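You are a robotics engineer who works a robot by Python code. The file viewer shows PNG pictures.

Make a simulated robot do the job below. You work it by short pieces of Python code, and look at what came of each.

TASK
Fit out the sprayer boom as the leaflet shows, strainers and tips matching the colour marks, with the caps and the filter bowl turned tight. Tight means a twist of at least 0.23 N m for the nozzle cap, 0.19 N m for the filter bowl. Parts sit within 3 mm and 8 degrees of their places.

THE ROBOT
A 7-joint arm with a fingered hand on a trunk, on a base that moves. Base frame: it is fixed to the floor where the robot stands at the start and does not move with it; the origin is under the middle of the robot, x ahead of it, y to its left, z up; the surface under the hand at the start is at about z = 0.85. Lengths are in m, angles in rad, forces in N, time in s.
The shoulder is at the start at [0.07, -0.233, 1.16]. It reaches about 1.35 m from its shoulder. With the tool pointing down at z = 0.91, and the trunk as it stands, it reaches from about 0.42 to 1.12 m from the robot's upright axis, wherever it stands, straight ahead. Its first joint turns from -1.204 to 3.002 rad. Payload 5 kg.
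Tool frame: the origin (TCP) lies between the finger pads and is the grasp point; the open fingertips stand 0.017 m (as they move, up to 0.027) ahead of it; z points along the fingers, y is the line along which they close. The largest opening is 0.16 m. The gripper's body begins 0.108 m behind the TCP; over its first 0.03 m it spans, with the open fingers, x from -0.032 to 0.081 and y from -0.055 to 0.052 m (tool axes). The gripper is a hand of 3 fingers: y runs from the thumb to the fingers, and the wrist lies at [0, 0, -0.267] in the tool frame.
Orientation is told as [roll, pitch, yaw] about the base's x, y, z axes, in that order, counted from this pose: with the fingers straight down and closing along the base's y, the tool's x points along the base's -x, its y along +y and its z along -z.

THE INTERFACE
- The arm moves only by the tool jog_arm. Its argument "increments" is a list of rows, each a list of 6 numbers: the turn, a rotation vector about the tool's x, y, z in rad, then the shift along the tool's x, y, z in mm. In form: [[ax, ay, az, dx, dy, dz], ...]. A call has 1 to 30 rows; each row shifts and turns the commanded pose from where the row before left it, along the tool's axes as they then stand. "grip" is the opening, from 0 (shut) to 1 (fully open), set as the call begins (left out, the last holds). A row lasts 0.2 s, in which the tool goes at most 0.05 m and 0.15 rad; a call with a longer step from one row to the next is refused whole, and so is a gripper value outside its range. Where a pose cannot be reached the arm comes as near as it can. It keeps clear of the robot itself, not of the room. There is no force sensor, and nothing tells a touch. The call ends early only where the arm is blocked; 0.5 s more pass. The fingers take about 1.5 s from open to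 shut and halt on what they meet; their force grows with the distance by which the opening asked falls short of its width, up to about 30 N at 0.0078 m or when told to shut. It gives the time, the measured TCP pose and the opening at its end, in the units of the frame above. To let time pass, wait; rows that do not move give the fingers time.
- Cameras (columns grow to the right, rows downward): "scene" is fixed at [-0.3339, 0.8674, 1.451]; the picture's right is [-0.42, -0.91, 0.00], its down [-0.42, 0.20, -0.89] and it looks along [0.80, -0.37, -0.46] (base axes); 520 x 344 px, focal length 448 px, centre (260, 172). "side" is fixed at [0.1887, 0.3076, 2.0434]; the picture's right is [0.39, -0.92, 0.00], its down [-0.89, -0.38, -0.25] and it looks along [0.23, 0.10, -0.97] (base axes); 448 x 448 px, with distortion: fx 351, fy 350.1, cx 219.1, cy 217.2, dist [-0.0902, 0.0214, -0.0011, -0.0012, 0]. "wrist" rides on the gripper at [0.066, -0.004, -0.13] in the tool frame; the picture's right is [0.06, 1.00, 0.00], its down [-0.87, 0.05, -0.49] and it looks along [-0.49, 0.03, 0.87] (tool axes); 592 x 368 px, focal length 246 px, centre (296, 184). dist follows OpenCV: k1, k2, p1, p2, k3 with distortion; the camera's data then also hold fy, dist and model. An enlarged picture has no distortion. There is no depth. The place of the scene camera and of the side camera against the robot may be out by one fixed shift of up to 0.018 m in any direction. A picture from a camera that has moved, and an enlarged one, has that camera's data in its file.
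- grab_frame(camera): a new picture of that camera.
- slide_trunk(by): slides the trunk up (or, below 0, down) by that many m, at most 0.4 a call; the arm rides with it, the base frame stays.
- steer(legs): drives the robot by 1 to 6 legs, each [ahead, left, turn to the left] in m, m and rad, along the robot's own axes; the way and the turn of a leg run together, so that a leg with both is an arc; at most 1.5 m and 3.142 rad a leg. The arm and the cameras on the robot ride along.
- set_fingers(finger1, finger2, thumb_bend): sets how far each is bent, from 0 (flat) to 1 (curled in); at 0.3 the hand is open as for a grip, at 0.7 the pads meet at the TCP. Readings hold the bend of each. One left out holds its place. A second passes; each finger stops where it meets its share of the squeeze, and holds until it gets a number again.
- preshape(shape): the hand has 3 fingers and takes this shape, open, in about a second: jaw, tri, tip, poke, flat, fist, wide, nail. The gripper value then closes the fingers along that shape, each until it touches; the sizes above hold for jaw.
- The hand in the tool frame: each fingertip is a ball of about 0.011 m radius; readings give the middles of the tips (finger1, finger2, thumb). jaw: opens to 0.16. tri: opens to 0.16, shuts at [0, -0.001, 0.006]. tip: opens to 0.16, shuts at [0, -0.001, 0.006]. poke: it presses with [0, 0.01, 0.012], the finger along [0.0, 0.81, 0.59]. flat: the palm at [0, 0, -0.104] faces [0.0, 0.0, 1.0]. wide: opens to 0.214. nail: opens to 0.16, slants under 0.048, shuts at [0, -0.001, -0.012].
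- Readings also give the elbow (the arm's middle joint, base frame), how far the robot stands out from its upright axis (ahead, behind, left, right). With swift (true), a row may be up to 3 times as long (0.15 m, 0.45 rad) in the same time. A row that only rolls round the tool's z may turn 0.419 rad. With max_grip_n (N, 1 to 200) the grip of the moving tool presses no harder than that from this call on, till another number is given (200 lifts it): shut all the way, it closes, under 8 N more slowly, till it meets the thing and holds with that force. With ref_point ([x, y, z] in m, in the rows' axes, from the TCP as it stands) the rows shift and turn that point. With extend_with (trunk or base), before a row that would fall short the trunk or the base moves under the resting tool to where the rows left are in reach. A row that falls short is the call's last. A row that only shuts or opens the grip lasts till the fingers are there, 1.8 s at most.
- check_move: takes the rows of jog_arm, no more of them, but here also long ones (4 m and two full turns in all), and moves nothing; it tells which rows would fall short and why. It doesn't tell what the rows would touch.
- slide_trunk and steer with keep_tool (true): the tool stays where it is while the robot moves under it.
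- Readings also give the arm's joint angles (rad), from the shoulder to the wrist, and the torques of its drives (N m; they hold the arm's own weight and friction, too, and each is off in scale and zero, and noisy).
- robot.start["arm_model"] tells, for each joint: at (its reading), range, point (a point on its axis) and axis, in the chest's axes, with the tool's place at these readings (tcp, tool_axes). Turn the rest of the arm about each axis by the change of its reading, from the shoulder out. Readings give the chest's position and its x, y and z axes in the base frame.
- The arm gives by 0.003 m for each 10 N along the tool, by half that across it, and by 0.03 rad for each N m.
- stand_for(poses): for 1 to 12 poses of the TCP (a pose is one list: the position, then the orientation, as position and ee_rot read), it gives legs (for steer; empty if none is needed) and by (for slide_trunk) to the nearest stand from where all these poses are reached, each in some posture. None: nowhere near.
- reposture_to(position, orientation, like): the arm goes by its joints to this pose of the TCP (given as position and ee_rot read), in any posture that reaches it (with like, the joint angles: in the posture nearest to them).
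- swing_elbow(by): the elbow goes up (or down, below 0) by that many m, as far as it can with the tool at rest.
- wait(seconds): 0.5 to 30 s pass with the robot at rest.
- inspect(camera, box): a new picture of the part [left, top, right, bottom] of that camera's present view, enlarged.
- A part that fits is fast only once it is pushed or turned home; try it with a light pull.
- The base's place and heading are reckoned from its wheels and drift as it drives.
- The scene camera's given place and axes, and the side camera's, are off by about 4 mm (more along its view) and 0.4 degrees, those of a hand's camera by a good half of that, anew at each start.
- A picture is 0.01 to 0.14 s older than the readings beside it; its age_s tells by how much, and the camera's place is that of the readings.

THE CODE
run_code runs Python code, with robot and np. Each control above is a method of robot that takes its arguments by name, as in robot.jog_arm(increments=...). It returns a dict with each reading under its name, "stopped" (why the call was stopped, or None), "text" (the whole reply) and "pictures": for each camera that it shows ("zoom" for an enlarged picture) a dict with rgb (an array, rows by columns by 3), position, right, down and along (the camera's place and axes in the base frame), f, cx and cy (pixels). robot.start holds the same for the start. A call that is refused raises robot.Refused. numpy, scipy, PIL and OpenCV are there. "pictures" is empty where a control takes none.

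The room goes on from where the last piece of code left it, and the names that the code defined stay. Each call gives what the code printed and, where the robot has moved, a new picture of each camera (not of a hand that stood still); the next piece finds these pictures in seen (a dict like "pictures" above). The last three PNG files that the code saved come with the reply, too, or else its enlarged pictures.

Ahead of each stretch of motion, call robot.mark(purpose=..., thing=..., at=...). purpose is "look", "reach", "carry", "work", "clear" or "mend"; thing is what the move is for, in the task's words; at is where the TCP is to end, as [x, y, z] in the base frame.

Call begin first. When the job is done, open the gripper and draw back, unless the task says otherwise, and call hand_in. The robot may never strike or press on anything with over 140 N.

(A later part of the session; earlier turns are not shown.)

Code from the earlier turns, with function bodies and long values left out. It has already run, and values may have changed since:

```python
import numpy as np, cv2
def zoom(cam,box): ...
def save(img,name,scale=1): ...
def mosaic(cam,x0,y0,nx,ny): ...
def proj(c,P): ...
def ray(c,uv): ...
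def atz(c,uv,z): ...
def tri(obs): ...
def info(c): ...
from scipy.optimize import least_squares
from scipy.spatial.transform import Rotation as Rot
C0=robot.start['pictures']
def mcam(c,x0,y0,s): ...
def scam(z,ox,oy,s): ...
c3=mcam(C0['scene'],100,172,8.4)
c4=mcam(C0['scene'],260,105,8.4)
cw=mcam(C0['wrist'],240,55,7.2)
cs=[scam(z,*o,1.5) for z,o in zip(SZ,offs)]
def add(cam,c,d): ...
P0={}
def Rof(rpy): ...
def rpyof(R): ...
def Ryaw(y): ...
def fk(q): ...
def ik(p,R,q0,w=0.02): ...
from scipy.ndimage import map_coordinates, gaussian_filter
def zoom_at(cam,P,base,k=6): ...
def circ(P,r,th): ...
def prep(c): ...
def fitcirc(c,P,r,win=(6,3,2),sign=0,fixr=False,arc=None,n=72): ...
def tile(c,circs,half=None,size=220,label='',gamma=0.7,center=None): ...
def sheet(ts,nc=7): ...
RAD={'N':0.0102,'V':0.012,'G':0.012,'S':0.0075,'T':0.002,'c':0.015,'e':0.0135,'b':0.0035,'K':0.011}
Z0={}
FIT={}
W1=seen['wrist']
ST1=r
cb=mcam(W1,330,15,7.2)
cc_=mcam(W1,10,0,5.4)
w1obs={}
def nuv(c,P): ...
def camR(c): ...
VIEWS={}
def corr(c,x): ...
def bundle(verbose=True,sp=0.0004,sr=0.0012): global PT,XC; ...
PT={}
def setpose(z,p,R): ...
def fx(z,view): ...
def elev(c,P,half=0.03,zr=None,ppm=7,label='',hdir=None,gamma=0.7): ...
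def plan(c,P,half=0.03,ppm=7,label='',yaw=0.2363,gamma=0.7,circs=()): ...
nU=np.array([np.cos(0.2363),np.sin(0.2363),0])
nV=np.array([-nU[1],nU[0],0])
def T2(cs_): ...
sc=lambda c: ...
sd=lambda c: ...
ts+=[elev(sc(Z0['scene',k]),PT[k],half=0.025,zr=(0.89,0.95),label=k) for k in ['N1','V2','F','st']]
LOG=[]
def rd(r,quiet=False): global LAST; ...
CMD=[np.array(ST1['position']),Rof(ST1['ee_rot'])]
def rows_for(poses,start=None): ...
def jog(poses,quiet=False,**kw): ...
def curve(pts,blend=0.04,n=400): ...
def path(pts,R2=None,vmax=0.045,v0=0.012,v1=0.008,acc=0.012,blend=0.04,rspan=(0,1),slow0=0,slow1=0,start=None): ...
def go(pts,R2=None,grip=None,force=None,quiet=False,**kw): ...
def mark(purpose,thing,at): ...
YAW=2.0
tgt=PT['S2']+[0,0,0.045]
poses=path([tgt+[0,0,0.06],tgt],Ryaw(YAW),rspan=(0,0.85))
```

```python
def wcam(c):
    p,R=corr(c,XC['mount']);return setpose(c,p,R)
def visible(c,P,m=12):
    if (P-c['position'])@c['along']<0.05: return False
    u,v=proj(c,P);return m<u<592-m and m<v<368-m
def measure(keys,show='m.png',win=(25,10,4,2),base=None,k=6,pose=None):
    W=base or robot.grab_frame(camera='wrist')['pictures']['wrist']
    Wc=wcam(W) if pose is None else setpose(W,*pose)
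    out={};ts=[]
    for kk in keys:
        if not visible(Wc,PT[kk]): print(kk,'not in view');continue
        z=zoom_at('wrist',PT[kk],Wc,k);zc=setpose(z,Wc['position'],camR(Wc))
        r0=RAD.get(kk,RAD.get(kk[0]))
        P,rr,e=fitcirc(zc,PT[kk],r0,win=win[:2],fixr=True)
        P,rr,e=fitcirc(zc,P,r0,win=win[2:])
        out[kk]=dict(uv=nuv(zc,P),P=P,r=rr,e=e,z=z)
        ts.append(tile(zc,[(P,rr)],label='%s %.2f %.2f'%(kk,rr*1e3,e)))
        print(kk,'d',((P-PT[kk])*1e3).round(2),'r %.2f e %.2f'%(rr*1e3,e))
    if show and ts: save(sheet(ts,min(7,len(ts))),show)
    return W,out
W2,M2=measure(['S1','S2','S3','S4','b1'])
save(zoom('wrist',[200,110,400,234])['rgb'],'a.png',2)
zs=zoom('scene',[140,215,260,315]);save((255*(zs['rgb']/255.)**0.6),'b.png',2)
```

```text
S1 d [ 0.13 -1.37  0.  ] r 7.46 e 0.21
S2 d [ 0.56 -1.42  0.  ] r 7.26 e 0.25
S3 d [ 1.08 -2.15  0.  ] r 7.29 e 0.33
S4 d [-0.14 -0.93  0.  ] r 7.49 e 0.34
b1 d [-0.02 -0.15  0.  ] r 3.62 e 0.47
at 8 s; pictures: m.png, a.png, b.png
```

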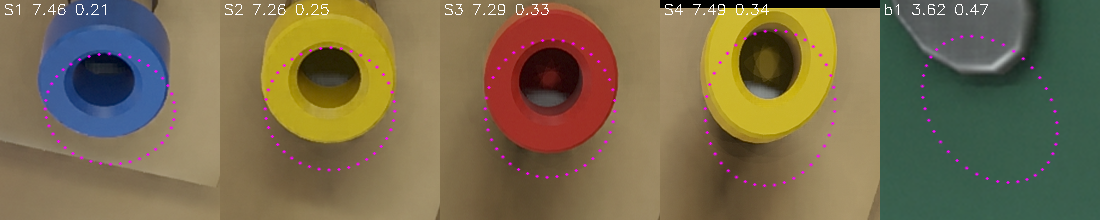

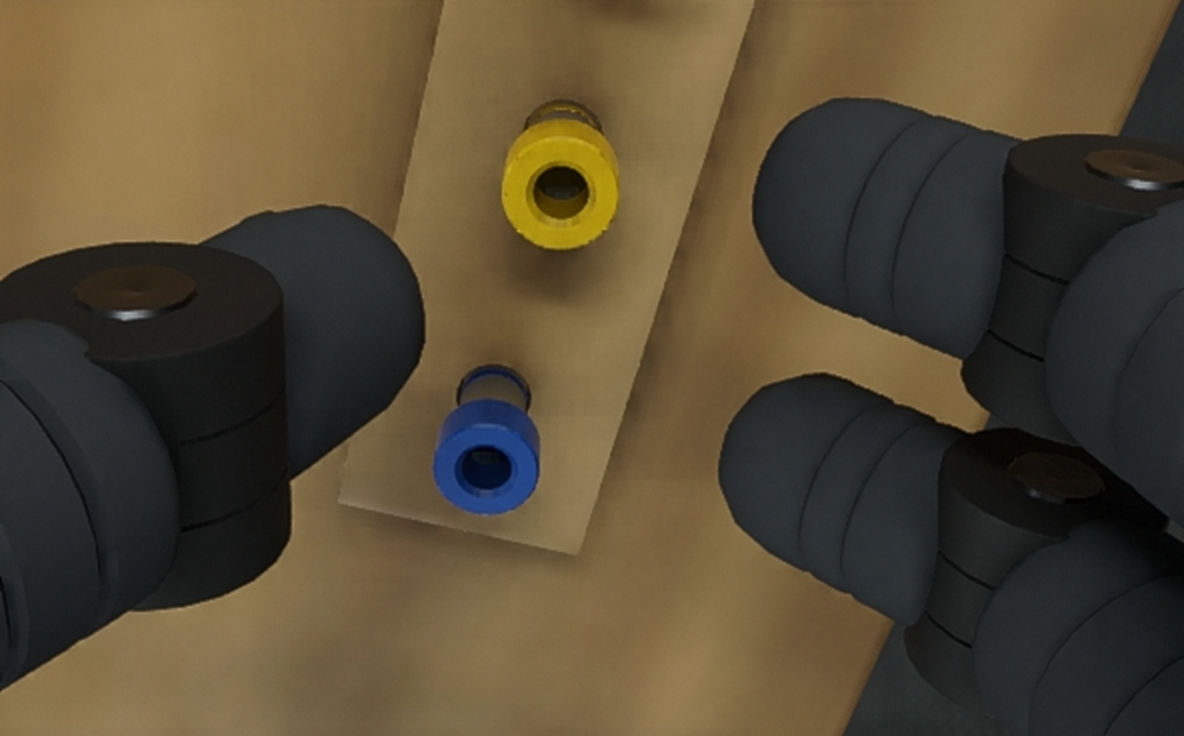

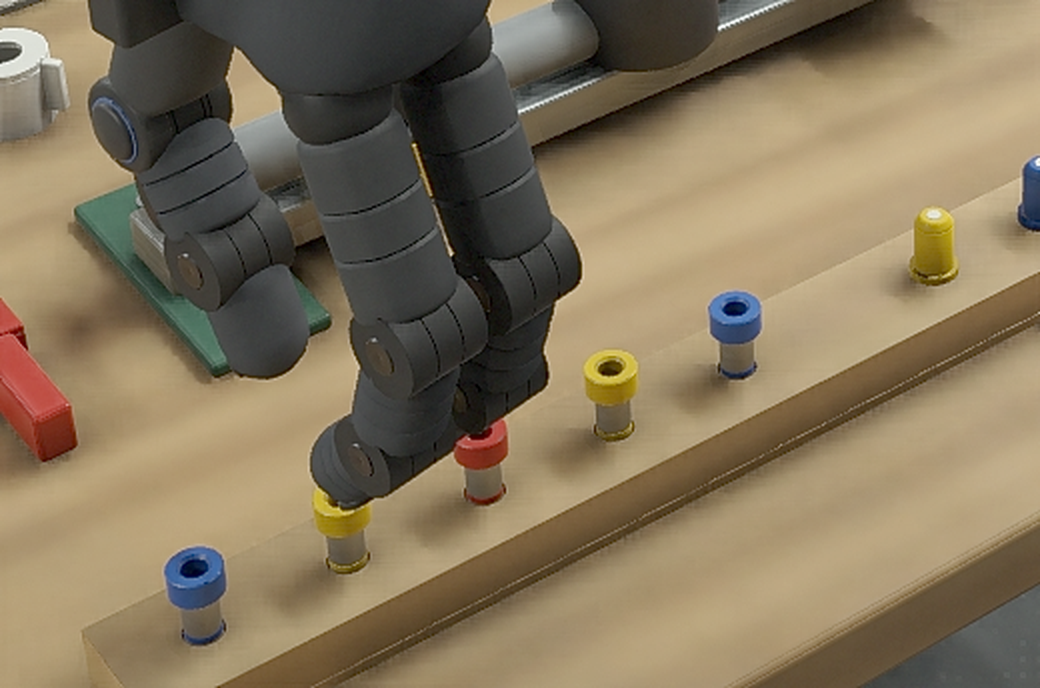

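```python
def coarse(c,P,rs,rng=80,step=2,n=60,arc=None):
    L=prep(c)
    if 'gx' not in c:
        Ls=np.stack([gaussian_filter(L[...,i],1.3) for i in range(3)],-1)
        c['gy'],c['gx']=np.gradient(Ls,axis=(0,1))
    th=np.linspace(0,2*np.pi,n,endpoint=False) if arc is None else np.linspace(arc[0],arc[1],n)
    sh=np.arange(-rng,rng+1,step);S=np.zeros((len(sh),len(sh)));H,Wd=L.shape[:2]
    for r in np.atleast_1d(rs):
        uv=proj(c,circ(P,r,th));t=proj(c,circ(P,r,th+1e-3))-uv;t/=np.linalg.norm(t,axis=1)[:,None]
        for (u,v),(tx,ty) in zip(uv,t):
            xi=np.clip((u+sh).astype(int),0,Wd-1);yi=np.clip((v+sh).astype(int),0,H-1)
            gx=c['gx'][np.ix_(yi,xi)];gy=c['gy'][np.ix_(yi,xi)]
            g=np.linalg.norm(gx*ty-gy*tx,axis=-1)-np.linalg.norm(gx*tx+gy*ty,axis=-1)
            S+=np.clip(g,0,0.25)
    j,i=np.unravel_index(S.argmax(),S.shape)
    return atz(c,proj(c,P)+[sh[i],sh[j]],P[2])
RAD.update(S=0.00745,V=0.0119,G=0.0119,K=0.0105,b=0.0036)
RIN=dict(S=0.0043,N=0.0068,V=0.0068,G=0.0068,c=0.0065,e=0.0095)
def measure(keys,show='m.png',rng=70,base=None,k=6,pose=None,verbose=True):
    W=base or robot.grab_frame(camera='wrist')['pictures']['wrist']
    Wc=wcam(W) if pose is None else setpose(W,*pose)
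    out={};ts=[]
    for kk in keys:
        if not visible(Wc,PT[kk],6): print(kk,'not in view');continue
        z=zoom_at('wrist',PT[kk],Wc,k);zc=setpose(z,Wc['position'],camR(Wc))
        r0=RAD.get(kk,RAD.get(kk[0]))
        P=coarse(zc,PT[kk],[r0]+([RIN[kk[0]]] if kk[0] in RIN else []),rng)
        P,rr,e=fitcirc(zc,P,r0,win=(4,),fixr=True)
        P,rr,e=fitcirc(zc,P,r0,win=(3,2))
        out[kk]=dict(uv=nuv(zc,P),P=P,r=rr,e=e,z=z,rd=rr/((P-zc['position'])@zc['along']))
        ts.append(tile(zc,[(P,rr)],label='%s %.2f %.2f'%(kk,rr*1e3,e)))
        if verbose: print(kk,'d',((P-PT[kk])*1e3).round(2),'r %.2f e %.2f'%(rr*1e3,e))
    if show and ts: save(sheet(ts,min(7,len(ts))),show)
    return W,out
W2,M2=measure(['S1','S2','S3','S4','b1'])
VIEWS['w2']=dict(kind='w',c=info(W2),obs={k:v['uv'] for k,v in M2.items()})
det=bundle(sp=0.0012,sr=0.003)
for k in ['S2','N1','N4']: print(k,PT[k])
print(det['w2'])
```

```text
S1 d [ 2.47 -4.36  0.  ] r 7.48 e 0.08
S2 d [ 2.4 -4.5  0. ] r 7.49 e 0.17
S3 d [ 2.4  -4.69  0.  ] r 7.48 e 0.19
S4 d [ 2.38 -5.24  0.  ] r 7.36 e 0.20
b1 d [ 2.72 -5.06  0.  ] r 3.76 e 0.23
mount [-0.9825  1.4521  1.3418 -1.138  -1.8941  1.181 ] odo [3.7418 1.2974 3.0635] sh [ 7.9215 -6.0068  1.6688]
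scene [ 0.49 -2.18  1.23 -2.28 -7.58 -0.16] rms 0.051 max 0.13
side [-0.11  0.23  3.08 -1.03 -6.67  5.25] rms 0.077 max 0.19
wrist [ 0.11  0.06 -0.15  0.68  0.32  0.64] rms 0.051 max 0.11
w1 [-0.38  0.05 -0.07 -0.54  0.86  1.98] rms 0.037 max 0.09
w2 [ 0.04  0.2   0.43 -0.77 -2.38 -1.95] rms 0.046 max 0.09
S2 [0.3048 0.7471 0.8932]
N1 [0.4553 0.6828 0.9411]
N4 [0.5945 0.1016 0.9411]
{'S1': array([0.01, 0.03]), 'S2': array([ 0.01, -0.03]), 'S3': array([ 0.05, -0.08]), 'S4': array([-0.04,  0.09]), 'b1': array([-0.03, -0.01])}
at 8 s; pictures: m.png
```

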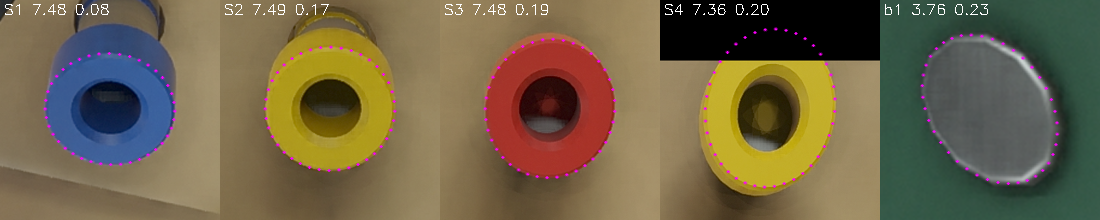

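```python
def tool_of(r): return np.array(r['position']),Rof(r['ee_rot'])
for rr_,Wx in [(robot.start,C0['wrist']),(ST1,W1),(LAST,W2)]:
    p,R=tool_of(rr_);print(R.T@(Wx['position']-p), Rot.from_matrix(R.T@camR(Wx)).as_rotvec())
p,R=tool_of(LAST)
MT0=(R.T@(W2['position']-p),R.T@camR(W2))
def toolcam(z,MT): return setpose(z,MT[0],MT[1])
def sphere_outline(c,Pc,r,th):
    d=Pc-c['position'];D=np.linalg.norm(d);d=d/D
    a=np.cross(d,c['down']);a/=np.linalg.norm(a);b=np.cross(d,a)
    cc=c['position']+d*(D-r*r/D);rr=r*np.sqrt(1-r*r/D/D)
    return cc+rr*(np.cos(th)[:,None]*a+np.sin(th)[:,None]*b)
zf=zoom('wrist',[230,110,400,216]);zt=toolcam(zf,MT0)
im=cv2.resize((255*(zf['rgb']/255.)**0.6).astype(np.uint8),None,fx=2.5,fy=2.5,interpolation=cv2.INTER_CUBIC)
th=np.linspace(0,2*np.pi,60,endpoint=False)
TIPS=np.array([[0.015,0.0265,0.006],[-0.015,0.0265,0.006],[0,-0.0275,0.005]])
for t in TIPS:
    for a in proj(zt,sphere_outline(zt,t,0.011,th))*2.5: cv2.circle(im,(int(a[0]),int(a[1])),1,(255,0,255),-1)
save(im,'a.png')
```

```text
[ 0.0677 -0.0022 -0.1304] [-0.4095 -0.3869  1.4742]
[ 0.0644 -0.0036 -0.1298] [-0.4101 -0.3896  1.4702]
[ 0.0666 -0.0038 -0.1311] [-0.4122 -0.3862  1.4749]
at 8 s; pictures: a.png
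```

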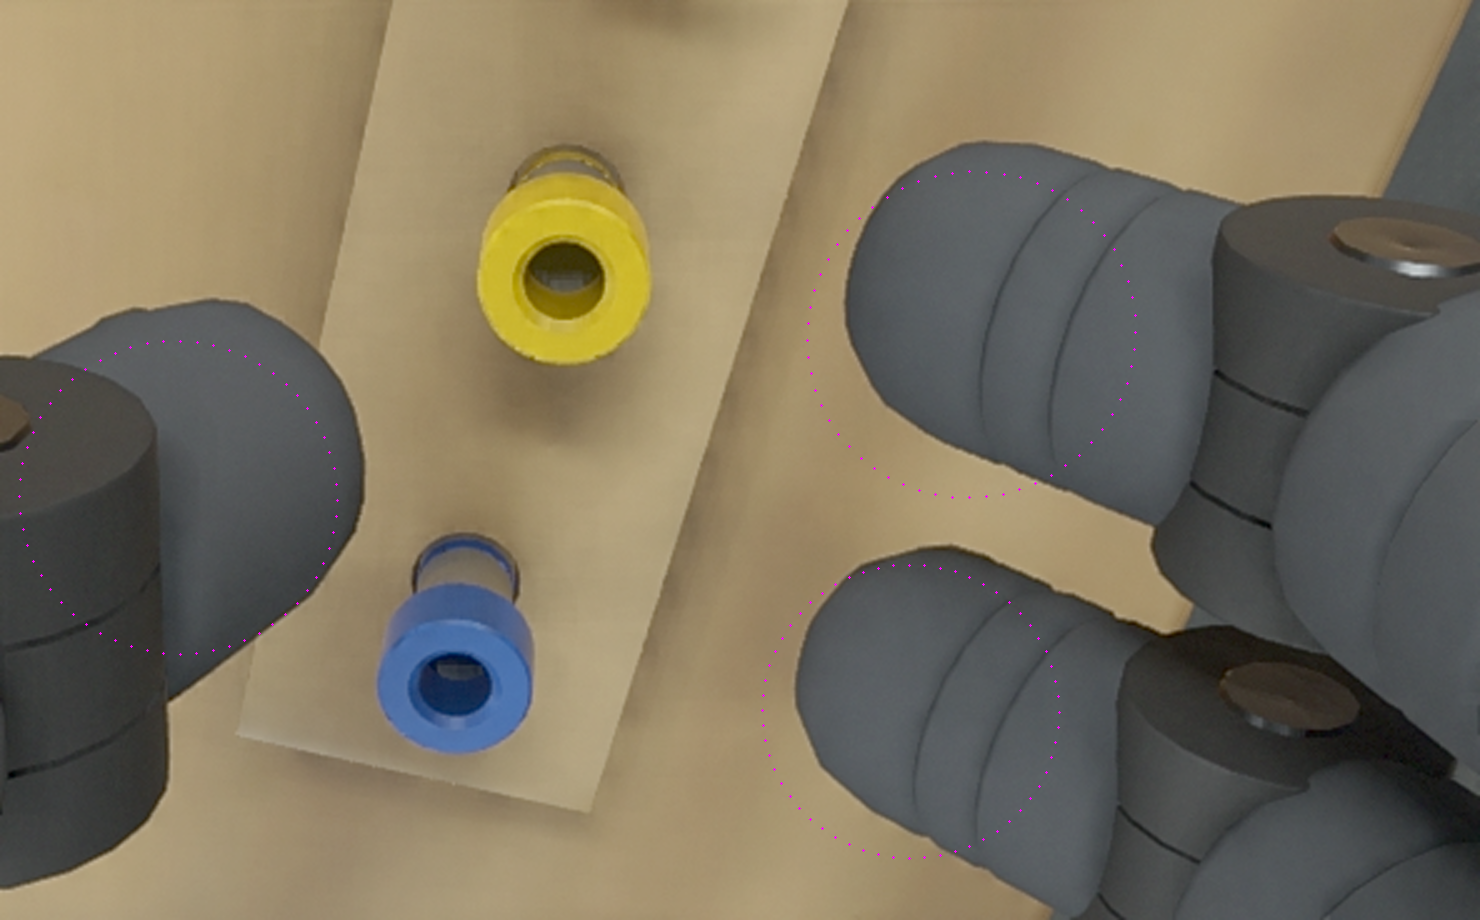

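```python
sil=[[(985,142),(945,151),(900,175),(868,212),(850,255),(846,300),(858,360),(885,404),(930,438)],
[(950,546),(910,550),(862,566),(825,600),(802,645),(796,692),(806,745),(820,772),(860,808)],
[(215,299),(250,303),(290,320),(325,352),(352,400),(363,450),(362,495),(350,540),(310,595)]]
Rn=Rot.from_rotvec([-0.4106,-0.3876,1.4731]).as_matrix();pn=np.array([0.066,-0.0038,-0.1302])
def f(x):
    c=setpose(zf,pn+x[:3]*1e-3,Rn);out=[]
    for i,(t,pts) in enumerate(zip(TIPS,sil)):
        for uv in pts:
            d=ray(c,np.array(uv)/2.5);out.append(np.linalg.norm(np.cross(t-c['position'],d))*1e3-x[3+(i==2)])
    return np.r_[out,x[:3]*0.03]
s=least_squares(f,[0,0,0,11,11]);print(s.x,np.abs(s.fun).max())
# camera readings vs the commanded pose
for Wx,(p,R) in [(W1,tool_of(ST1)),(W2,CMD)]:
    Rt=camR(Wx)@Rn.T;print(Wx['position']-Rt@pn,rpyof(Rt),'|',p,rpyof(R))
print(robot.start['text'][:200])
```

```text
[-3.1729 -1.0203  1.8376 10.4659 11.8851] 0.4199156504310526
[0.432  0.4623 1.1985] [-0.0001  0.0008  0.2652] | [0.4303 0.4618 1.1989] [0.002 0.002 0.263]
[0.3021 0.7463 0.938 ] [-0.0017 -0.0009  1.9997] | [0.3016 0.7489 0.9371] [0. 0. 2.]
time_s: 0.0
position: [0.5853, 0.0056, 1.1983]
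ee_rot: [0.002, -0.001, 0.002]
width: 0.1597
shape: jaw
bend: [0.3, 0.3, 0.3]
fingertips: [[0.0148, 0.0898, 0.0072], [-0.0149, 0.0898, 0.0064], [-0.0004,
at 8 s; pictures: none, as the robot has not moved
```

```python
SIL=[(i,nuv(setpose(zf,np.zeros(3),np.eye(3)),ray(setpose(zf,np.zeros(3),np.eye(3)),np.array(uv)/2.5))) for i,pts in enumerate(sil) for uv in pts]
def bundle2(verbose=True,sp=0.001,sr=0.002):
    global PT,XC,MT
    nm=sorted(set(k for v in VIEWS.values() for k in v['obs']));vn=list(VIEWS);idx={k:i for i,k in enumerate(nm)}
    def unpack(x):
        P=x[:3*len(nm)].reshape(-1,3);o=3*len(nm)
        return P,x[o:o+6],x[o+6:o+9],x[o+9:o+12],x[o+12:].reshape(-1,6)
    def pose(v,xv,mount,odo,sh):
        c=v['c']
        if v['kind'] in('scene','side'): p,R=corr(c,xv);p=p+sh
        else: p,R=corr(c,xv+mount)
        if v['kind']!='w':
            Rz=Rot.from_euler('z',odo[2]).as_matrix();p=Rz@p+[odo[0],odo[1],0];R=Rz@R
        return p,R
    def f(x,detail=False):
        P,mount,odo,sh,XV=unpack(x);res=[];det={}
        for n,xv in zip(vn,XV):
            v=VIEWS[n];p,R=pose(v,xv,mount,odo,sh)
            ks=list(v['obs']);d=(P[[idx[k] for k in ks]]-p)@R
            e=(d[:,:2]/d[:,2:]-np.array([v['obs'][k] for k in ks]))*d[:,2:]
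            det[n]=dict(zip(ks,(e*1e3).round(2)));res.append(e.ravel()/0.0001)
            res.append(xv/([.004,.004,.006,.006,.006,.006] if v['kind'] in('scene','side') else [sp]*3+[sr]*3))
        res+= [mount/[.0025,.0025,.003,.004,.004,.004],odo/[.008,.008,.01],sh/0.01]
        pc=pn+Rn@mount[:3];Rc=Rn@Rot.from_rotvec(mount[3:]).as_matrix()
        e=[]
        for i,uv in SIL:
            d=Rc@np.r_[uv,1];d/=np.linalg.norm(d);e.append(np.linalg.norm(np.cross(TIPS[i]-pc,d))-(0.0105,0.0105,0.0118)[i])
        res.append(np.array(e)/0.0004)
        for g in [['N1','N2','N3','N4'],['V1','V2','V3','V4'],['S1','S2','S3','S4','S5'],['T1','T2','T3','T4','T5'],['cA','cB','cC','cD'],['b1','b3','b4']]:
            zz=P[[idx[k] for k in g],2];res.append((zz-zz.mean())/0.00005)
        res.append([(np.linalg.norm(P[idx['N1']]-P[idx['N4']])-0.6)/0.0001])
        if detail: return det
        return np.concatenate(res)
    x0=np.r_[np.array([PT[k] for k in nm]).ravel(),np.zeros(12+6*len(vn))]
    s=least_squares(f,x0,loss='soft_l1',f_scale=2.0,x_scale=1e-3)
    P,mount,odo,sh,XV=unpack(s.x)
    PT.update(dict(zip(nm,P)))
    XC=dict(mount=mount,odo=odo,sh=sh,pose={n:pose(VIEWS[n],xv,mount,odo,sh) for n,xv in zip(vn,XV)},xv=dict(zip(vn,XV)))
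    MT=(pn+Rn@mount[:3],Rn@Rot.from_rotvec(mount[3:]).as_matrix())
    det=f(s.x,True)
    if verbose:
        print('mount',mount*1e3,'odo',odo*1e3,'sh',sh*1e3)
        for n in vn: print(n,(XC['xv'][n]*1e3).round(2),'rms %.3f max %.2f'%(np.sqrt(np.mean(np.array(list(det[n].values()))**2)),np.abs(list(det[n].values())).max()))
    derive()
    return det
def derive():
    global nU,nV,BYAW
    d=PT['N1']+PT['V1']-PT['N4']-PT['V4'];BYAW=np.arctan2(-d[0],d[1])
    nU=np.array([np.cos(BYAW),np.sin(BYAW),0]);nV=np.array([-nU[1],nU[0],0])
    for k,a,b in [('K1',(677,875),(1119,223)),('K2',(810,811),(926,204)),('K3',(935,751),(731,184)),('K4',(1054,694),(531,163))]:
        PT[k],e=tri([(sc(c4),a),(fx(cc_,'w1'),b)])
        PT[k]=PT[k]+nU*((PT['T5']-PT[k])@nU)
    PT['F']=np.r_[((PT['N1']+PT['N2']+PT['V1']+PT['V2'])/4)[:2],PT['V1'][2]]
    PT['st']=np.r_[((PT['N3']+PT['N4']+PT['V3']+PT['V4'])/4)[:2],PT['V1'][2]]
det=bundle2()
print(PT['S2'],PT['N1'],BYAW,MT[0])
def pnp(W,M,sp=0.0015,sr=0.0025,so=0.00008):
    Wc=wcam(W);ks=list(M)
    def f(x):
        p,R=corr(Wc,x);d=(np.array([PT[k] for k in ks])-p)@R
        e=(d[:,:2]/d[:,2:]-np.array([M[k]['uv'] for k in ks]))*d[:,2:]
        return np.r_[e.ravel()/so,x/([sp]*3+[sr]*3)]
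    s=least_squares(f,np.zeros(6),x_scale=1e-3,loss='soft_l1',f_scale=2.)
    p,R=corr(Wc,s.x);return p,R,s.x,s.fun[:2*len(ks)]*so*1e3
HIST=[]
def locate(keys,anchor=True,show='m.png',drop=(),**kw):
    global CAM,WW,MM,EST
    WW,MM=measure(keys,show=show,verbose=False,**kw)
    for k in list(MM):
        r0=RAD.get(k,RAD.get(k[0]))
        if k in drop or MM[k]['e']>0.6 or abs(MM[k]['r']-r0)>0.0005: print('dropped',k,MM[k]['e'],MM[k]['r']);MM.pop(k)
    p,R,x,e=pnp(WW,MM);CAM=(p,R)
    Rt=R@MT[1].T;pt=p-Rt@MT[0];EST=(pt,Rt)
    Wc=wcam(WW);Rg=camR(Wc)@MT[1].T;pg=Wc['position']-Rg@MT[0]
    print('tool',pt,rpyof(Rt),'res',np.abs(e).max().round(2),list(MM),'\n  est-cmd',((pt-CMD[0])*1e3).round(2),(Rot.from_matrix(Rt@CMD[1].T).as_rotvec()*1e3).round(1),' est-given',((pt-pg)*1e3).round(2),(Rot.from_matrix(Rt@Rg.T).as_rotvec()*1e3).round(1))
    HIST.append(dict(c=info(WW),obs={k:v['uv'] for k,v in MM.items()},est=EST,cmd=(CMD[0].copy(),CMD[1].copy()),read=tool_of(LAST),given=(pg,Rg)))
    if anchor: CMD[0],CMD[1]=pt,Rt
    return EST
def gripgeo(r):
    w=r+np.sqrt((r+0.0105)**2-0.015**2)-0.0105
    return w,r-w/2
locate(['S1','S2','S3','b1'])
RY=Ryaw(YAW)
g=PT['S2']+[0,0,0.0025]-RY@[0,gripgeo(0.00745)[1],0]
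mark('reach','yellow strainer',g)
r=go([g+[0,0,0.025],g],RY,grip=0.13,vmax=0.015,v0=0.008,v1=0.005,blend=0.012)
locate(['S1','S2','S3','b1'],anchor=False)
save(zoom('wrist',[226,120,396,226])['rgb'],'a.png',2)
```

```text
mount [-1.1349  1.7014  2.7303 -0.8537 -1.1204  0.574 ] odo [ 4.3899 -0.235   3.3802] sh [ 6.7949 -4.6717  1.8917]
scene [ 0.37 -0.77 -0.46 -2.42 -8.34 -0.71] rms 0.051 max 0.13
side [ 0.69 -0.68  1.51 -1.29 -6.91  4.35] rms 0.079 max 0.19
wrist [ 0.04  0.2  -0.35  0.52  0.03  0.4 ] rms 0.050 max 0.11
w1 [-0.4  -0.14 -0.52 -0.46  0.69  1.49] rms 0.038 max 0.09
w2 [-0.37 -0.07  0.95 -0.28 -1.36 -1.89] rms 0.054 max 0.11
[0.3045 0.7482 0.8908] [0.4557 0.6838 0.9388] 0.23622190528499423 [ 0.0631 -0.0048 -0.1287]
tool [0.3025 0.7469 0.9373] [-0.0029 -0.0014  2.0013] res 0.04 ['S1', 'S2', 'S3', 'b1'] 
  est-cmd [ 0.94 -2.    0.18] [ 2.5 -2.1  1.3]  est-given [ 0.37  0.57 -0.66] [ 1.  -0.9  1.6]
t 8.9 pos [0.3074, 0.7502, 0.8926] rot [-0.001, 0.0, 1.998] w 0.0209 stopped None
   err [-0.8  0.3 -0.7] [ 0.4 -0.9 -2. ] q [2.222, -0.246, -1.995, 1.787, -0.857, 0.492, 0.34] tau [37.75, 16.36, 14.93, -7.46, -0.06, -0.01, 0.0]
   tips [[0.0146, 0.0202, 0.0057], [-0.015, 0.0199, 0.006], [0.0012, -0.0218, 0.0052]] [0.65, 0.65, 0.65] chest [-0.1263, 0.3037, 1.159]
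tool [0.3077 0.7504 0.8935] [ 0.0005 -0.0001  2.0013] res 0.06 ['S1', 'S2', 'S3', 'b1'] 
  est-cmd [-0.49  0.52  0.18] [-0.2  0.5  1.3]  est-given [ 1.22 -0.47 -0.27] [ 0.5 -1.8  1.4]
at 9 s; pictures: scene, wrist, side, m.png, a.png
```

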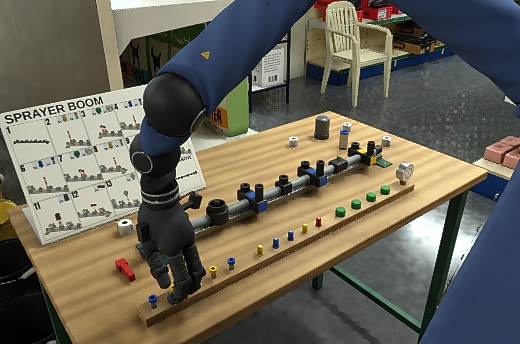

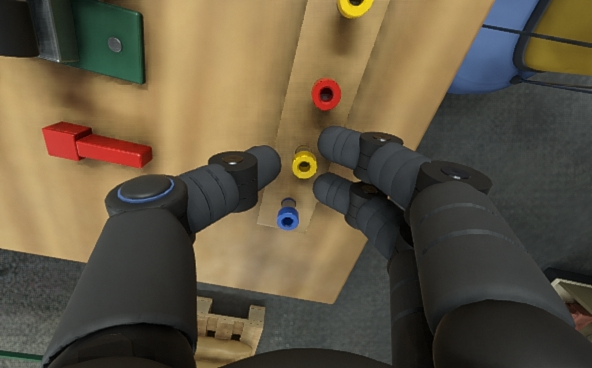

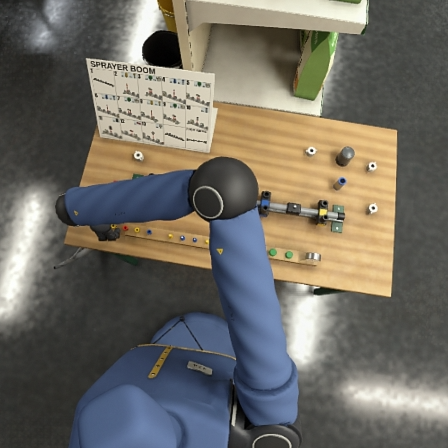

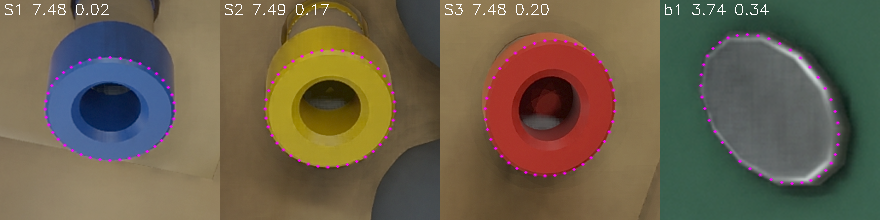

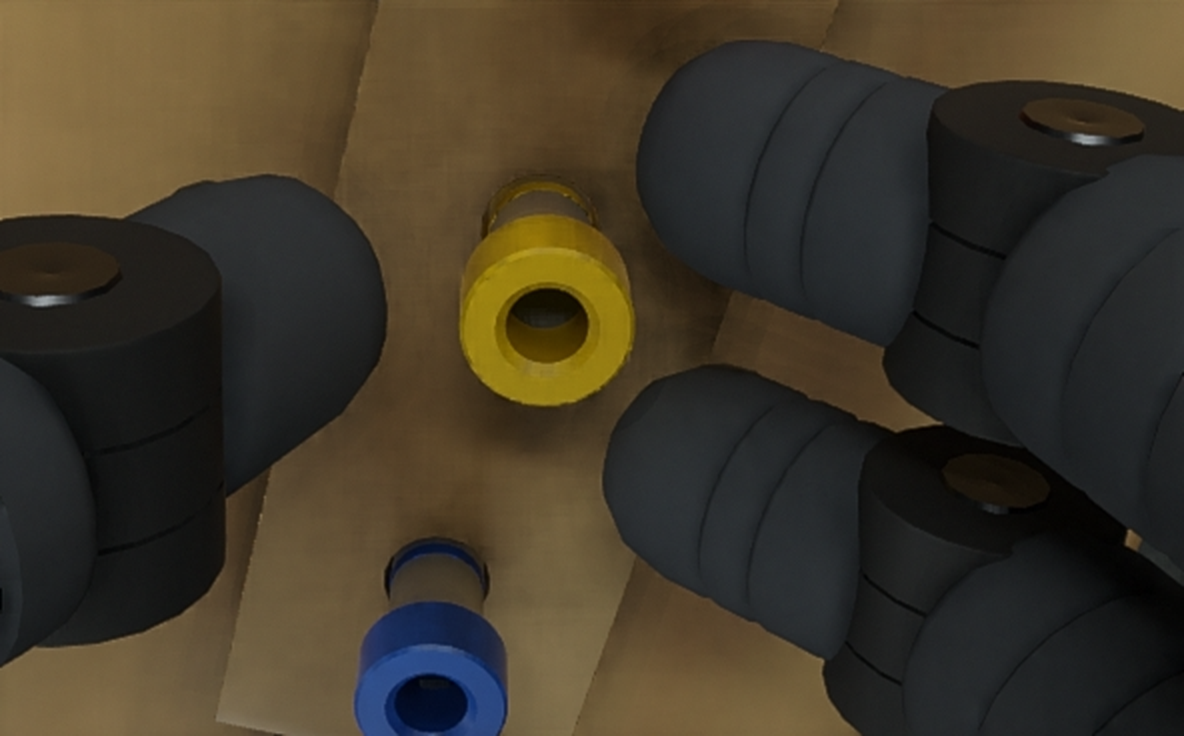

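```python
def wz(P,k=6):
    Wc=setpose(WW,*CAM);return setpose(zoom_at('wrist',P,Wc,k),*CAM)
ZLEV=[wz(np.array([0.41,0.812,0.86]),4)]
ZS2=wz(PT['S2'])
def hold(n=1,**kw): return jog([(CMD[0].copy(),CMD[1].copy())]*n,**kw)
r=hold(1,grip=0,max_grip_n=8)
locate(['S1','S3','b1'],anchor=False)
W_,M_=measure(['S2'],pose=CAM)
Pt=EST[1].T@(M_['S2']['P']-EST[0]);print('in tool',Pt*1e3)
save(zoom('wrist',[246,130,366,205])['rgb'],'a.png',2)
```

```text
t 10.2 pos [0.3073, 0.7502, 0.8923] rot [0.001, 0.0, 1.998] w 0.0042 stopped None
   err [-0.9  0.3 -1. ] [-0.4  0.9 -2. ] q [2.222, -0.246, -1.995, 1.785, -0.857, 0.494, 0.339] tau [38.37, 15.87, 15.18, -6.93, -0.08, -0.04, 0.03]
   tips [[0.0146, 0.0103, 0.0057], [-0.0152, 0.0092, 0.0048], [-0.0003, -0.0134, 0.0047]] [0.7, 0.71, 0.68] chest [-0.1262, 0.3037, 1.1589]
tool [0.3075 0.7503 0.8931] [0.0023 0.0001 2.0013] res 0.04 ['S1', 'S3', 'b1'] 
  est-cmd [-0.72  0.44 -0.18] [-1.   2.1  1.3]  est-given [ 1.07 -0.56 -0.33] [ 0.3 -1.5  1.4]
S2 d [-1.25  1.26  0.  ] r 7.37 e 0.25
in tool [-0.9752  4.1803  2.3328]
at 10 s; pictures: scene, wrist, side, m.png, a.png
```

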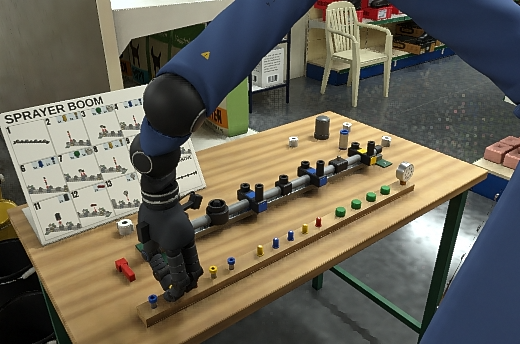

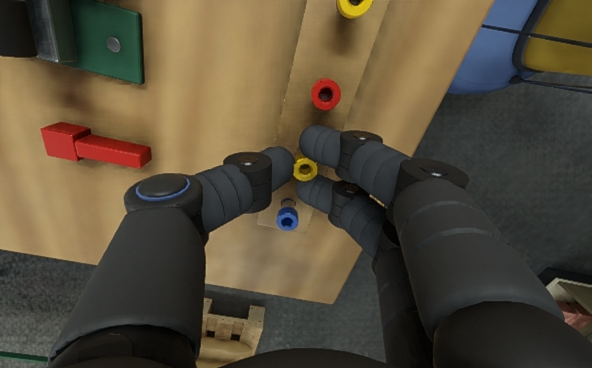

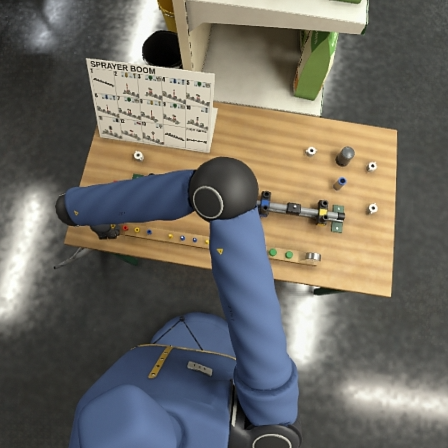

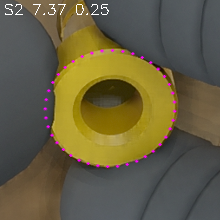

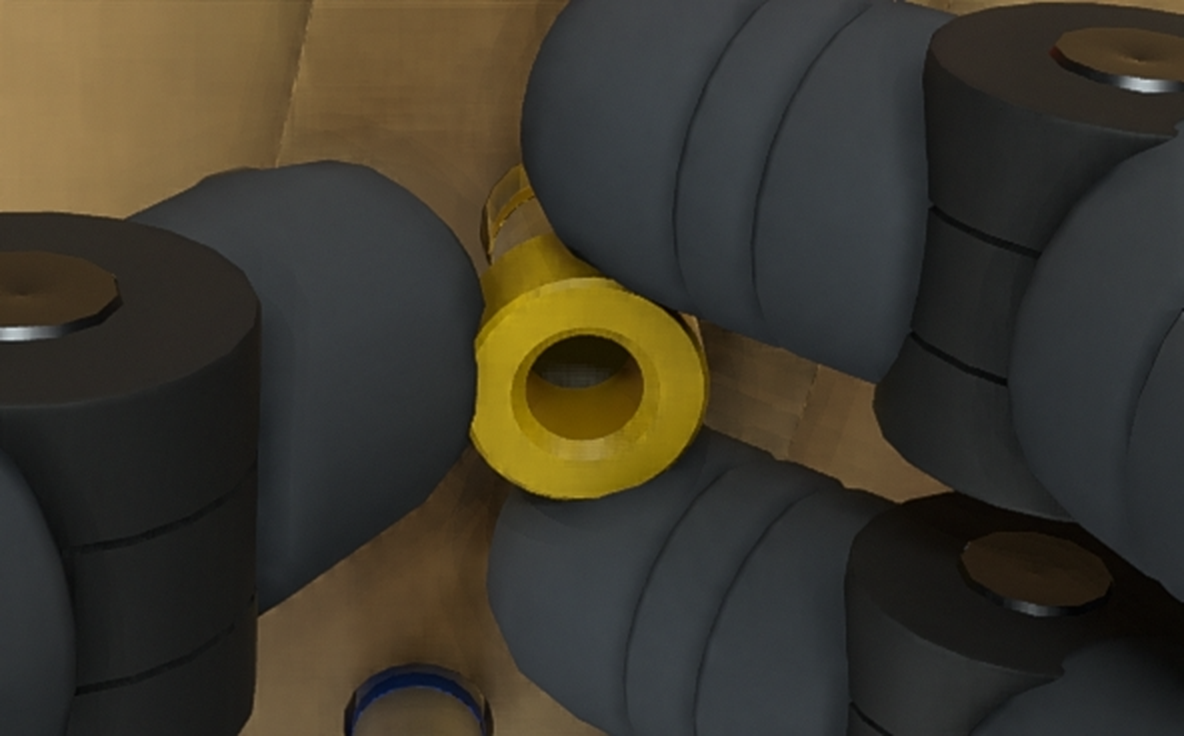

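```python
GR=(EST[0].copy(),EST[1].copy())
t=PT['N1']+[0,0,0.055]-RY@[0,0.004,0]
mark('carry','yellow strainer',t)
p=CMD[0]
r=go([p+[0,0,0.075],t+[0,0,0.018]+(p-t)*[0.4,0.4,0],t],RY,v0=0.006,slow0=0.015,blend=[0.045,0.04],vmax=0.04)
locate(['N1','V1','b1','S4','S5'],anchor=False)
save(zoom('wrist',[246,110,366,185])['rgb'],'a.png',2)
zs=sc(zoom_at('scene',PT['N1']+[0,0,0.025],sc(C0['scene'])))
save(elev(zs,PT['N1'],half=0.04,zr=(0.92,1.0),ppm=10),'b.png')
```

```text
t 13.0 pos [0.459, 0.6855, 0.9947] rot [0.001, -0.001, 1.998] w 0.0042 stopped None
   err [-0.4  0.   0.9] [ 0.5  1.3 -2. ] q [2.323, -0.075, -2.107, 1.698, -0.88, 0.67, 0.068] tau [42.32, 12.63, 13.88, -9.2, -0.26, -0.07, 0.1]
   tips [[0.0146, 0.0103, 0.0057], [-0.015, 0.0101, 0.0055], [-0.0003, -0.0134, 0.0047]] [0.7, 0.7, 0.68] chest [-0.1263, 0.3031, 1.16]
tool [0.4598 0.6857 0.9951] [ 0.0021 -0.0048  1.9996] res 12.33 ['N1', 'V1', 'b1', 'S4', 'S5'] 
  est-cmd [0.44 0.28 1.31] [ 3.5  3.9 -0.4]  est-given [ 0.07 -0.23  0.42] [ 5.5  1.1 -0.3]
at 13 s; pictures: scene, wrist, side, m.png, a.png, b.png
```

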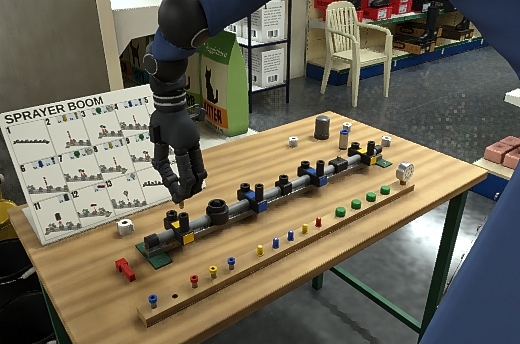

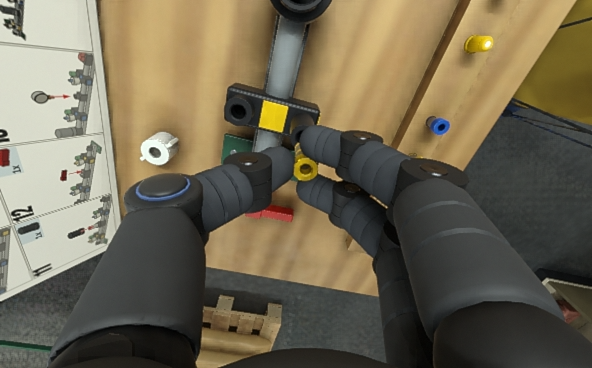

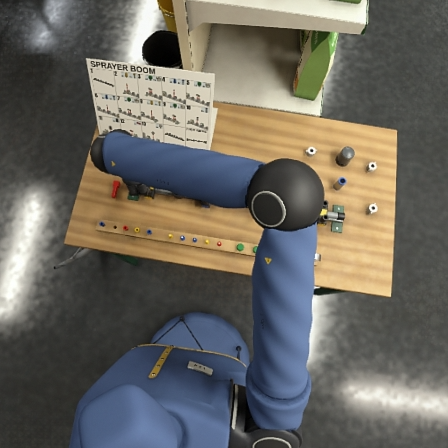

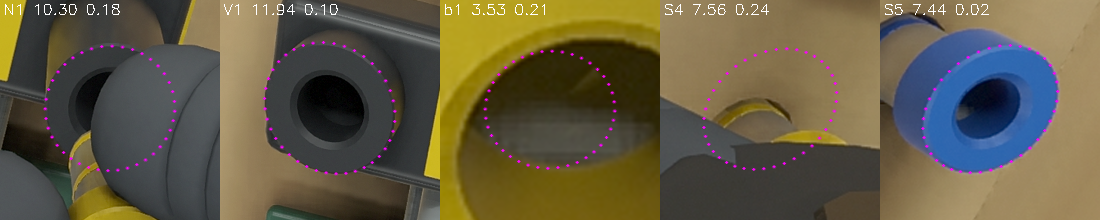

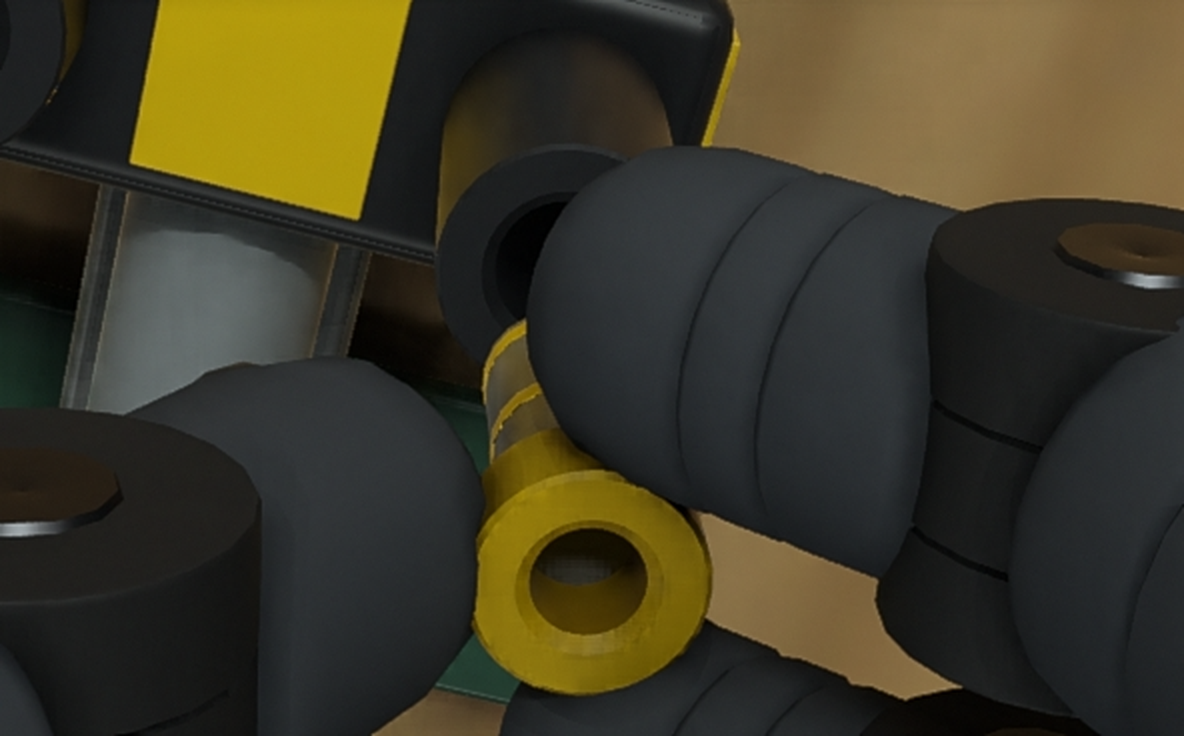

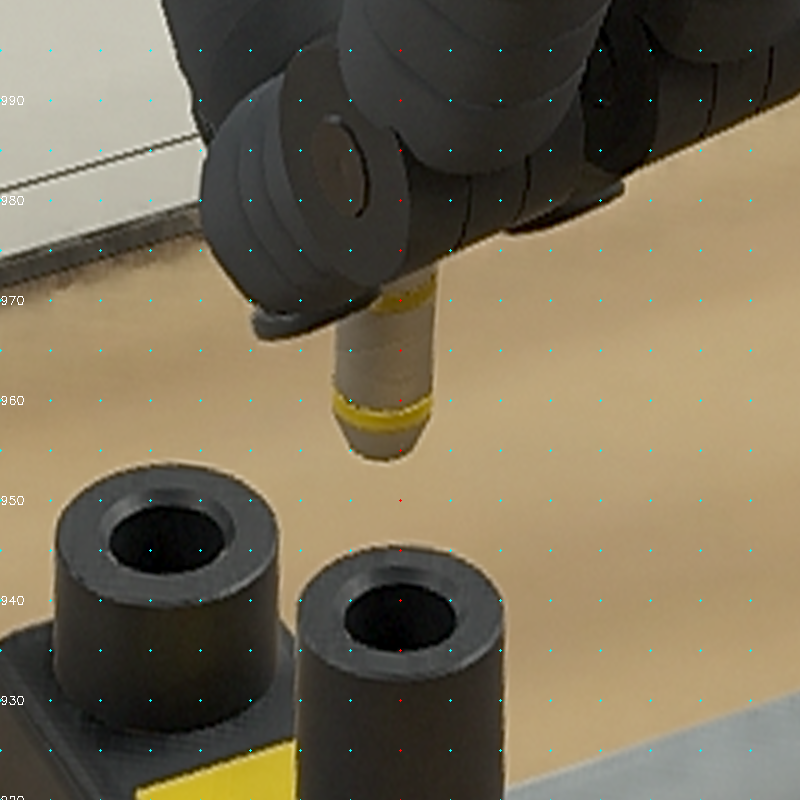

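```python
from matplotlib.path import Path as MPath
```

```text
Traceback (most recent call last):
  File "code23", line 1, in <module>
    from matplotlib.path import Path as MPath
ModuleNotFoundError: No module named 'matplotlib'
at 13 s; pictures: none, as the robot has not moved
```

```python
GONE={'S2'}
def occl(uv,w,m=0):
    s=w*0.5*1650;s2=s*0.6
    th=np.array([(296-s,160),(285-s,144),(225-s,150),(195-s2,170),(130-s2,176),(108-s2,205),(40-s2,368),(205-s2,368),(208-s2,238),(262-s,208),(294-s,182)],np.float32)
    fi=np.array([(297+s,140),(308+s,123),(375+s,129),(410+s2,157),(455+s2,160),(470+s2,200),(580+s2,368),(388+s2,368),(372+s2,262),(325+s,215),(293+s,198),(297+s,180),(315+s,170),(305+s,158)],np.float32)
    return max(cv2.pointPolygonTest(p,(float(uv[0]),float(uv[1])),True) for p in(th,fi))>-m
def autokeys(Wc,w,maxn=7,extra=()):
    ks=[]
    for k in PT:
        if k in GONE or not(k[0] in 'NVGSTb' or k in('cA','cB','cC','cD','el')) or k in('bowl',): continue
        r0=RAD.get(k,RAD.get(k[0]))
        uv=proj(Wc,circ(PT[k],r0,np.linspace(0,6.28,12)))
        if (PT[k]-Wc['position'])@Wc['along']<0.05: continue
        if uv[:,0].min()<2 or uv[:,0].max()>590 or uv[:,1].min()<2 or uv[:,1].max()>345: continue
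        if np.mean([occl(a,w,2) for a in uv])>0.1: continue
        if w<0.06 and np.linalg.norm(proj(Wc,PT[k])-[303,160])<25+w*800 and HELD: continue
        ks.append((np.linalg.norm(PT[k]-CMD[0]),k))
    return [k for _,k in sorted(ks)[:maxn]]
HELD=True
def loc(anchor=False,add=(),skip=(),show='m.png',rng=50):
    global CAM,WW,MM,EST
    WW=robot.grab_frame(camera='wrist')['pictures']['wrist'];Wc=wcam(WW)
    keys=[k for k in autokeys(Wc,LAST['width']) if k not in skip];keys+=[k for k in add if k not in keys]
    WW,MM=measure(keys,show=show,verbose=False,base=WW,rng=rng)
    for k in list(MM):
        r0=RAD.get(k,RAD.get(k[0]))
        if MM[k]['e']>0.7 or abs(MM[k]['r']-r0)>0.0005: print('dropped',k,round(MM[k]['e'],2),round(MM[k]['r']*1e3,2));MM.pop(k)
    while True:
        p,R,x,e=pnp(WW,MM);ee=np.abs(e).reshape(-1,2).max(1)
        if len(MM)<=2 or ee.max()<0.45: break
        k=list(MM)[ee.argmax()];print('outlier',k,ee.max().round(2));MM.pop(k)
    CAM=(p,R);Rt=R@MT[1].T;pt=p-Rt@MT[0];EST=(pt,Rt)
    Rg=camR(Wc)@MT[1].T;pg=Wc['position']-Rg@MT[0]
    print('tool',pt,rpyof(Rt),'res',np.abs(e).max().round(2),list(MM),'\n  est-cmd',((pt-CMD[0])*1e3).round(2),(Rot.from_matrix(Rt@CMD[1].T).as_rotvec()*1e3).round(1),' est-given',((pt-pg)*1e3).round(2),(Rot.from_matrix(Rt@Rg.T).as_rotvec()*1e3).round(1))
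    HIST.append(dict(c=info(WW),obs={k:v['uv'] for k,v in MM.items()},est=EST,cmd=(CMD[0].copy(),CMD[1].copy()),read=tool_of(LAST),given=(pg,Rg)))
    if anchor: CMD[0],CMD[1]=pt,Rt
HIST.pop()
loc()
# ---- model-based fit of a round part: x=(top xyz, lean x, lean y); s runs down the axis from the top
def frame(x):
    a=np.array([x[3],x[4],-1.]);a/=np.linalg.norm(a);return np.array(x[:3]),a
def samples(c,x,model):
    T,a=frame(x);out=[]
    for el in model:
        if el[0]=='c':
            _,s,r,side=el;Cc=T+a*s;d=Cc-c['position'];e1=-(d-a*(d@a));e1/=np.linalg.norm(e1);e2=np.cross(a,e1)
            th={'all':np.linspace(0,2*np.pi,48,endpoint=False),'front':np.linspace(-1.35,1.35,24),'back':np.linspace(np.pi-1.4,np.pi+1.4,24)}[side]
            P=Cc+r*(np.cos(th)[:,None]*e1+np.sin(th)[:,None]*e2);t=-np.sin(th)[:,None]*e1+np.cos(th)[:,None]*e2
            out.append((P,t))
        else:
            _,s0,s1,r=el;ss=np.linspace(s0,s1,12);d=T-c['position'];d=d-a*(d@a);D=np.linalg.norm(d);e1=-d/D;e2=np.cross(a,e1)
            for sg in(1,-1):
                o=r*(e1*r/D+sg*e2*np.sqrt(1-r*r/D/D));out.append((T+ss[:,None]*a+o,np.tile(a,(12,1))))
    return np.vstack([o[0] for o in out]),np.vstack([o[1] for o in out])
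def hand_hides(c,P,tool,w,m=0.001):
    p,R=tool;o=R.T@(c['position']-p);Q=(P-p)@R;hid=np.zeros(len(P),bool)
    yf=w/2+0.0100;yt=-w/2-0.0118;balls=[]
    for t in np.linspace(0,1,6):
        for xs in(0.015,-0.015):
            balls+=[((xs,yf+0.026*t,0.006-0.008*t),0.0105+0.003*t),((xs,yf+0.026+0.018*t,-0.002-0.03*t),0.015),((xs,yf+0.003+0.018*t,0.012-0.004*t),0.006)]
        balls+=[((0,yt-0.022*t,0.005-0.015*t),0.0118+0.003*t),((0,yt-0.022-0.02*t,-0.01-0.03*t),0.016)]
    d=Q-o;L=np.linalg.norm(d,axis=1);d=d/L[:,None]
    for b,r in balls:
        b=np.array(b)-o;tt=np.clip(d@b,0,L);hid|=np.linalg.norm(d*tt[:,None]-b,axis=1)<r+m
    return hid
def fitpart(views,x0,prior=(2e-3,2e-3,1.5e-3,0.06,0.06),wins=(2.5,1.2,0.6,0.4),tool=None,w=None,show='p.png',half=0.028):
    tool=tool or EST;w=LAST['width'] if w is None else w;x=np.array(x0,float)
    for wm in wins:
        data=[]
        for c,model in views:
            L=prep(c);P,t=samples(c,x,model);keep=~hand_hides(c,P,tool,w)
            ppm=c['f']/((x[:3]-c['position'])@c['along'])/1e3
            uv=proj(c,P);tt=proj(c,P+t*1e-4)-uv;tt/=np.linalg.norm(tt,axis=1)[:,None];nn=np.stack([tt[:,1],-tt[:,0]],-1)
            H,Wd=L.shape[:2];keep&=(uv[:,0]>3)&(uv[:,0]<Wd-3)&(uv[:,1]>3)&(uv[:,1]<H-3)
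            wp=max(2.,wm*ppm);s=np.arange(-wp-1,wp+1.01,0.25);prof=0
            for o in(-1.5,0,1.5):
                pts=uv[:,None]+s[None,:,None]*nn[:,None]+o*tt[:,None]
                prof=prof+np.stack([map_coordinates(L[...,i],[pts[...,1]-0.5,pts[...,0]-0.5],order=1,mode='nearest') for i in range(3)],-1)/3
            G=gaussian_filter(np.linalg.norm(prof[:,4:]-prof[:,:-4],axis=-1),(0,1.5));ss=s[2:-2]
            G2=np.minimum(G,0.8+0.1*G)*np.exp(-0.5*(ss/wp)**2)
            j=G2.argmax(1);st=G[np.arange(len(j)),j];e=uv+ss[j][:,None]*nn
            wt=np.clip(st/0.4,0,1)*keep*((j>0)&(j<len(ss)-1))
            data.append((c,model,nn,e,wt,ppm))
        def f(y):
            out=[((proj(c,samples(c,y,model)[0])-e)*nn).sum(1)*wt/ppm/0.15 for c,model,nn,e,wt,ppm in data]
            return np.r_[np.concatenate(out),(y-x0)/np.array(prior)*2]
        so=least_squares(f,x,x_scale=[1e-3,1e-3,1e-3,.03,.03],loss='cauchy',f_scale=max(1,wm*2));x=so.x
    ts=[];T,a=frame(x)
    for c,model,nn,e,wt,ppm in data:
        smax=max(el[1] if el[0]=='c' else el[2] for el in model);size=520
        u,v=proj(c,T+a*smax/2);s=size/(2*half*1e3*ppm)
        M=np.array([[s,0,size/2-s*(u-0.5)-0.5],[0,s,size/2-s*(v-0.5)-0.5]])
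        im=cv2.warpAffine((255*(c['rgb']/255.)**0.7).astype(np.uint8),M,(size,size),flags=cv2.INTER_CUBIC)
        q=(proj(c,samples(c,x,model)[0])-[u,v])*s+size/2-0.5
        for a_,w_ in zip(q,wt): cv2.circle(im,(int(round(a_[0]*16)),int(round(a_[1]*16))),16,(255,0,255) if w_>0.2 else (0,255,255),-1,cv2.LINE_AA,4)
        ts.append(im)
    if show: save(np.hstack(ts),show)
    p,R=tool;print('part top',T,'lean deg',np.degrees(x[3:]).round(2),'| in tool',(R.T@(T-p)*1e3).round(2),np.degrees((R.T@a)[:2]).round(2))
    return T,a
def szoom(P,k=6): return sc(zoom_at('scene',P,sc(C0['scene']),k))
mSw=[('c',0,0.00745,'all'),('c',0.001,0.0033,'all'),('c',0.008,0.00745,'front'),('l',0.010,0.031,0.005)]
mSs=[('l',0.020,0.031,0.005),('c',0.036,0.0033,'front')]
T0=EST[0]+EST[1]@[-0.001,0.0042,0.0023]
T,a=fitpart([(wz(T0-[0,0,0.01]),mSw),(szoom(T0-[0,0,0.02]),mSs)],np.r_[T0,0,0])
print('end-N',(T+a*0.036-PT['N1'])*1e3)
```

```text
tool [0.4594 0.6858 0.9947] [ 0.0007 -0.0027  2.0002] res 0.05 ['V1', 'S5', 'T1', 'cA'] 
  est-cmd [0.01 0.37 0.95] [2.2 1.8 0.2]  est-given [-0.35 -0.13  0.06] [ 4.2 -1.   0.3]
part top [0.4549 0.6845 0.9925] lean deg [0.82 2.2 ] | in tool [-0.7   4.63  2.26] [-1.51 -1.7 ]
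end-N [-0.344   2.1294 17.7296]
at 13 s; pictures: m.png, p.png
```

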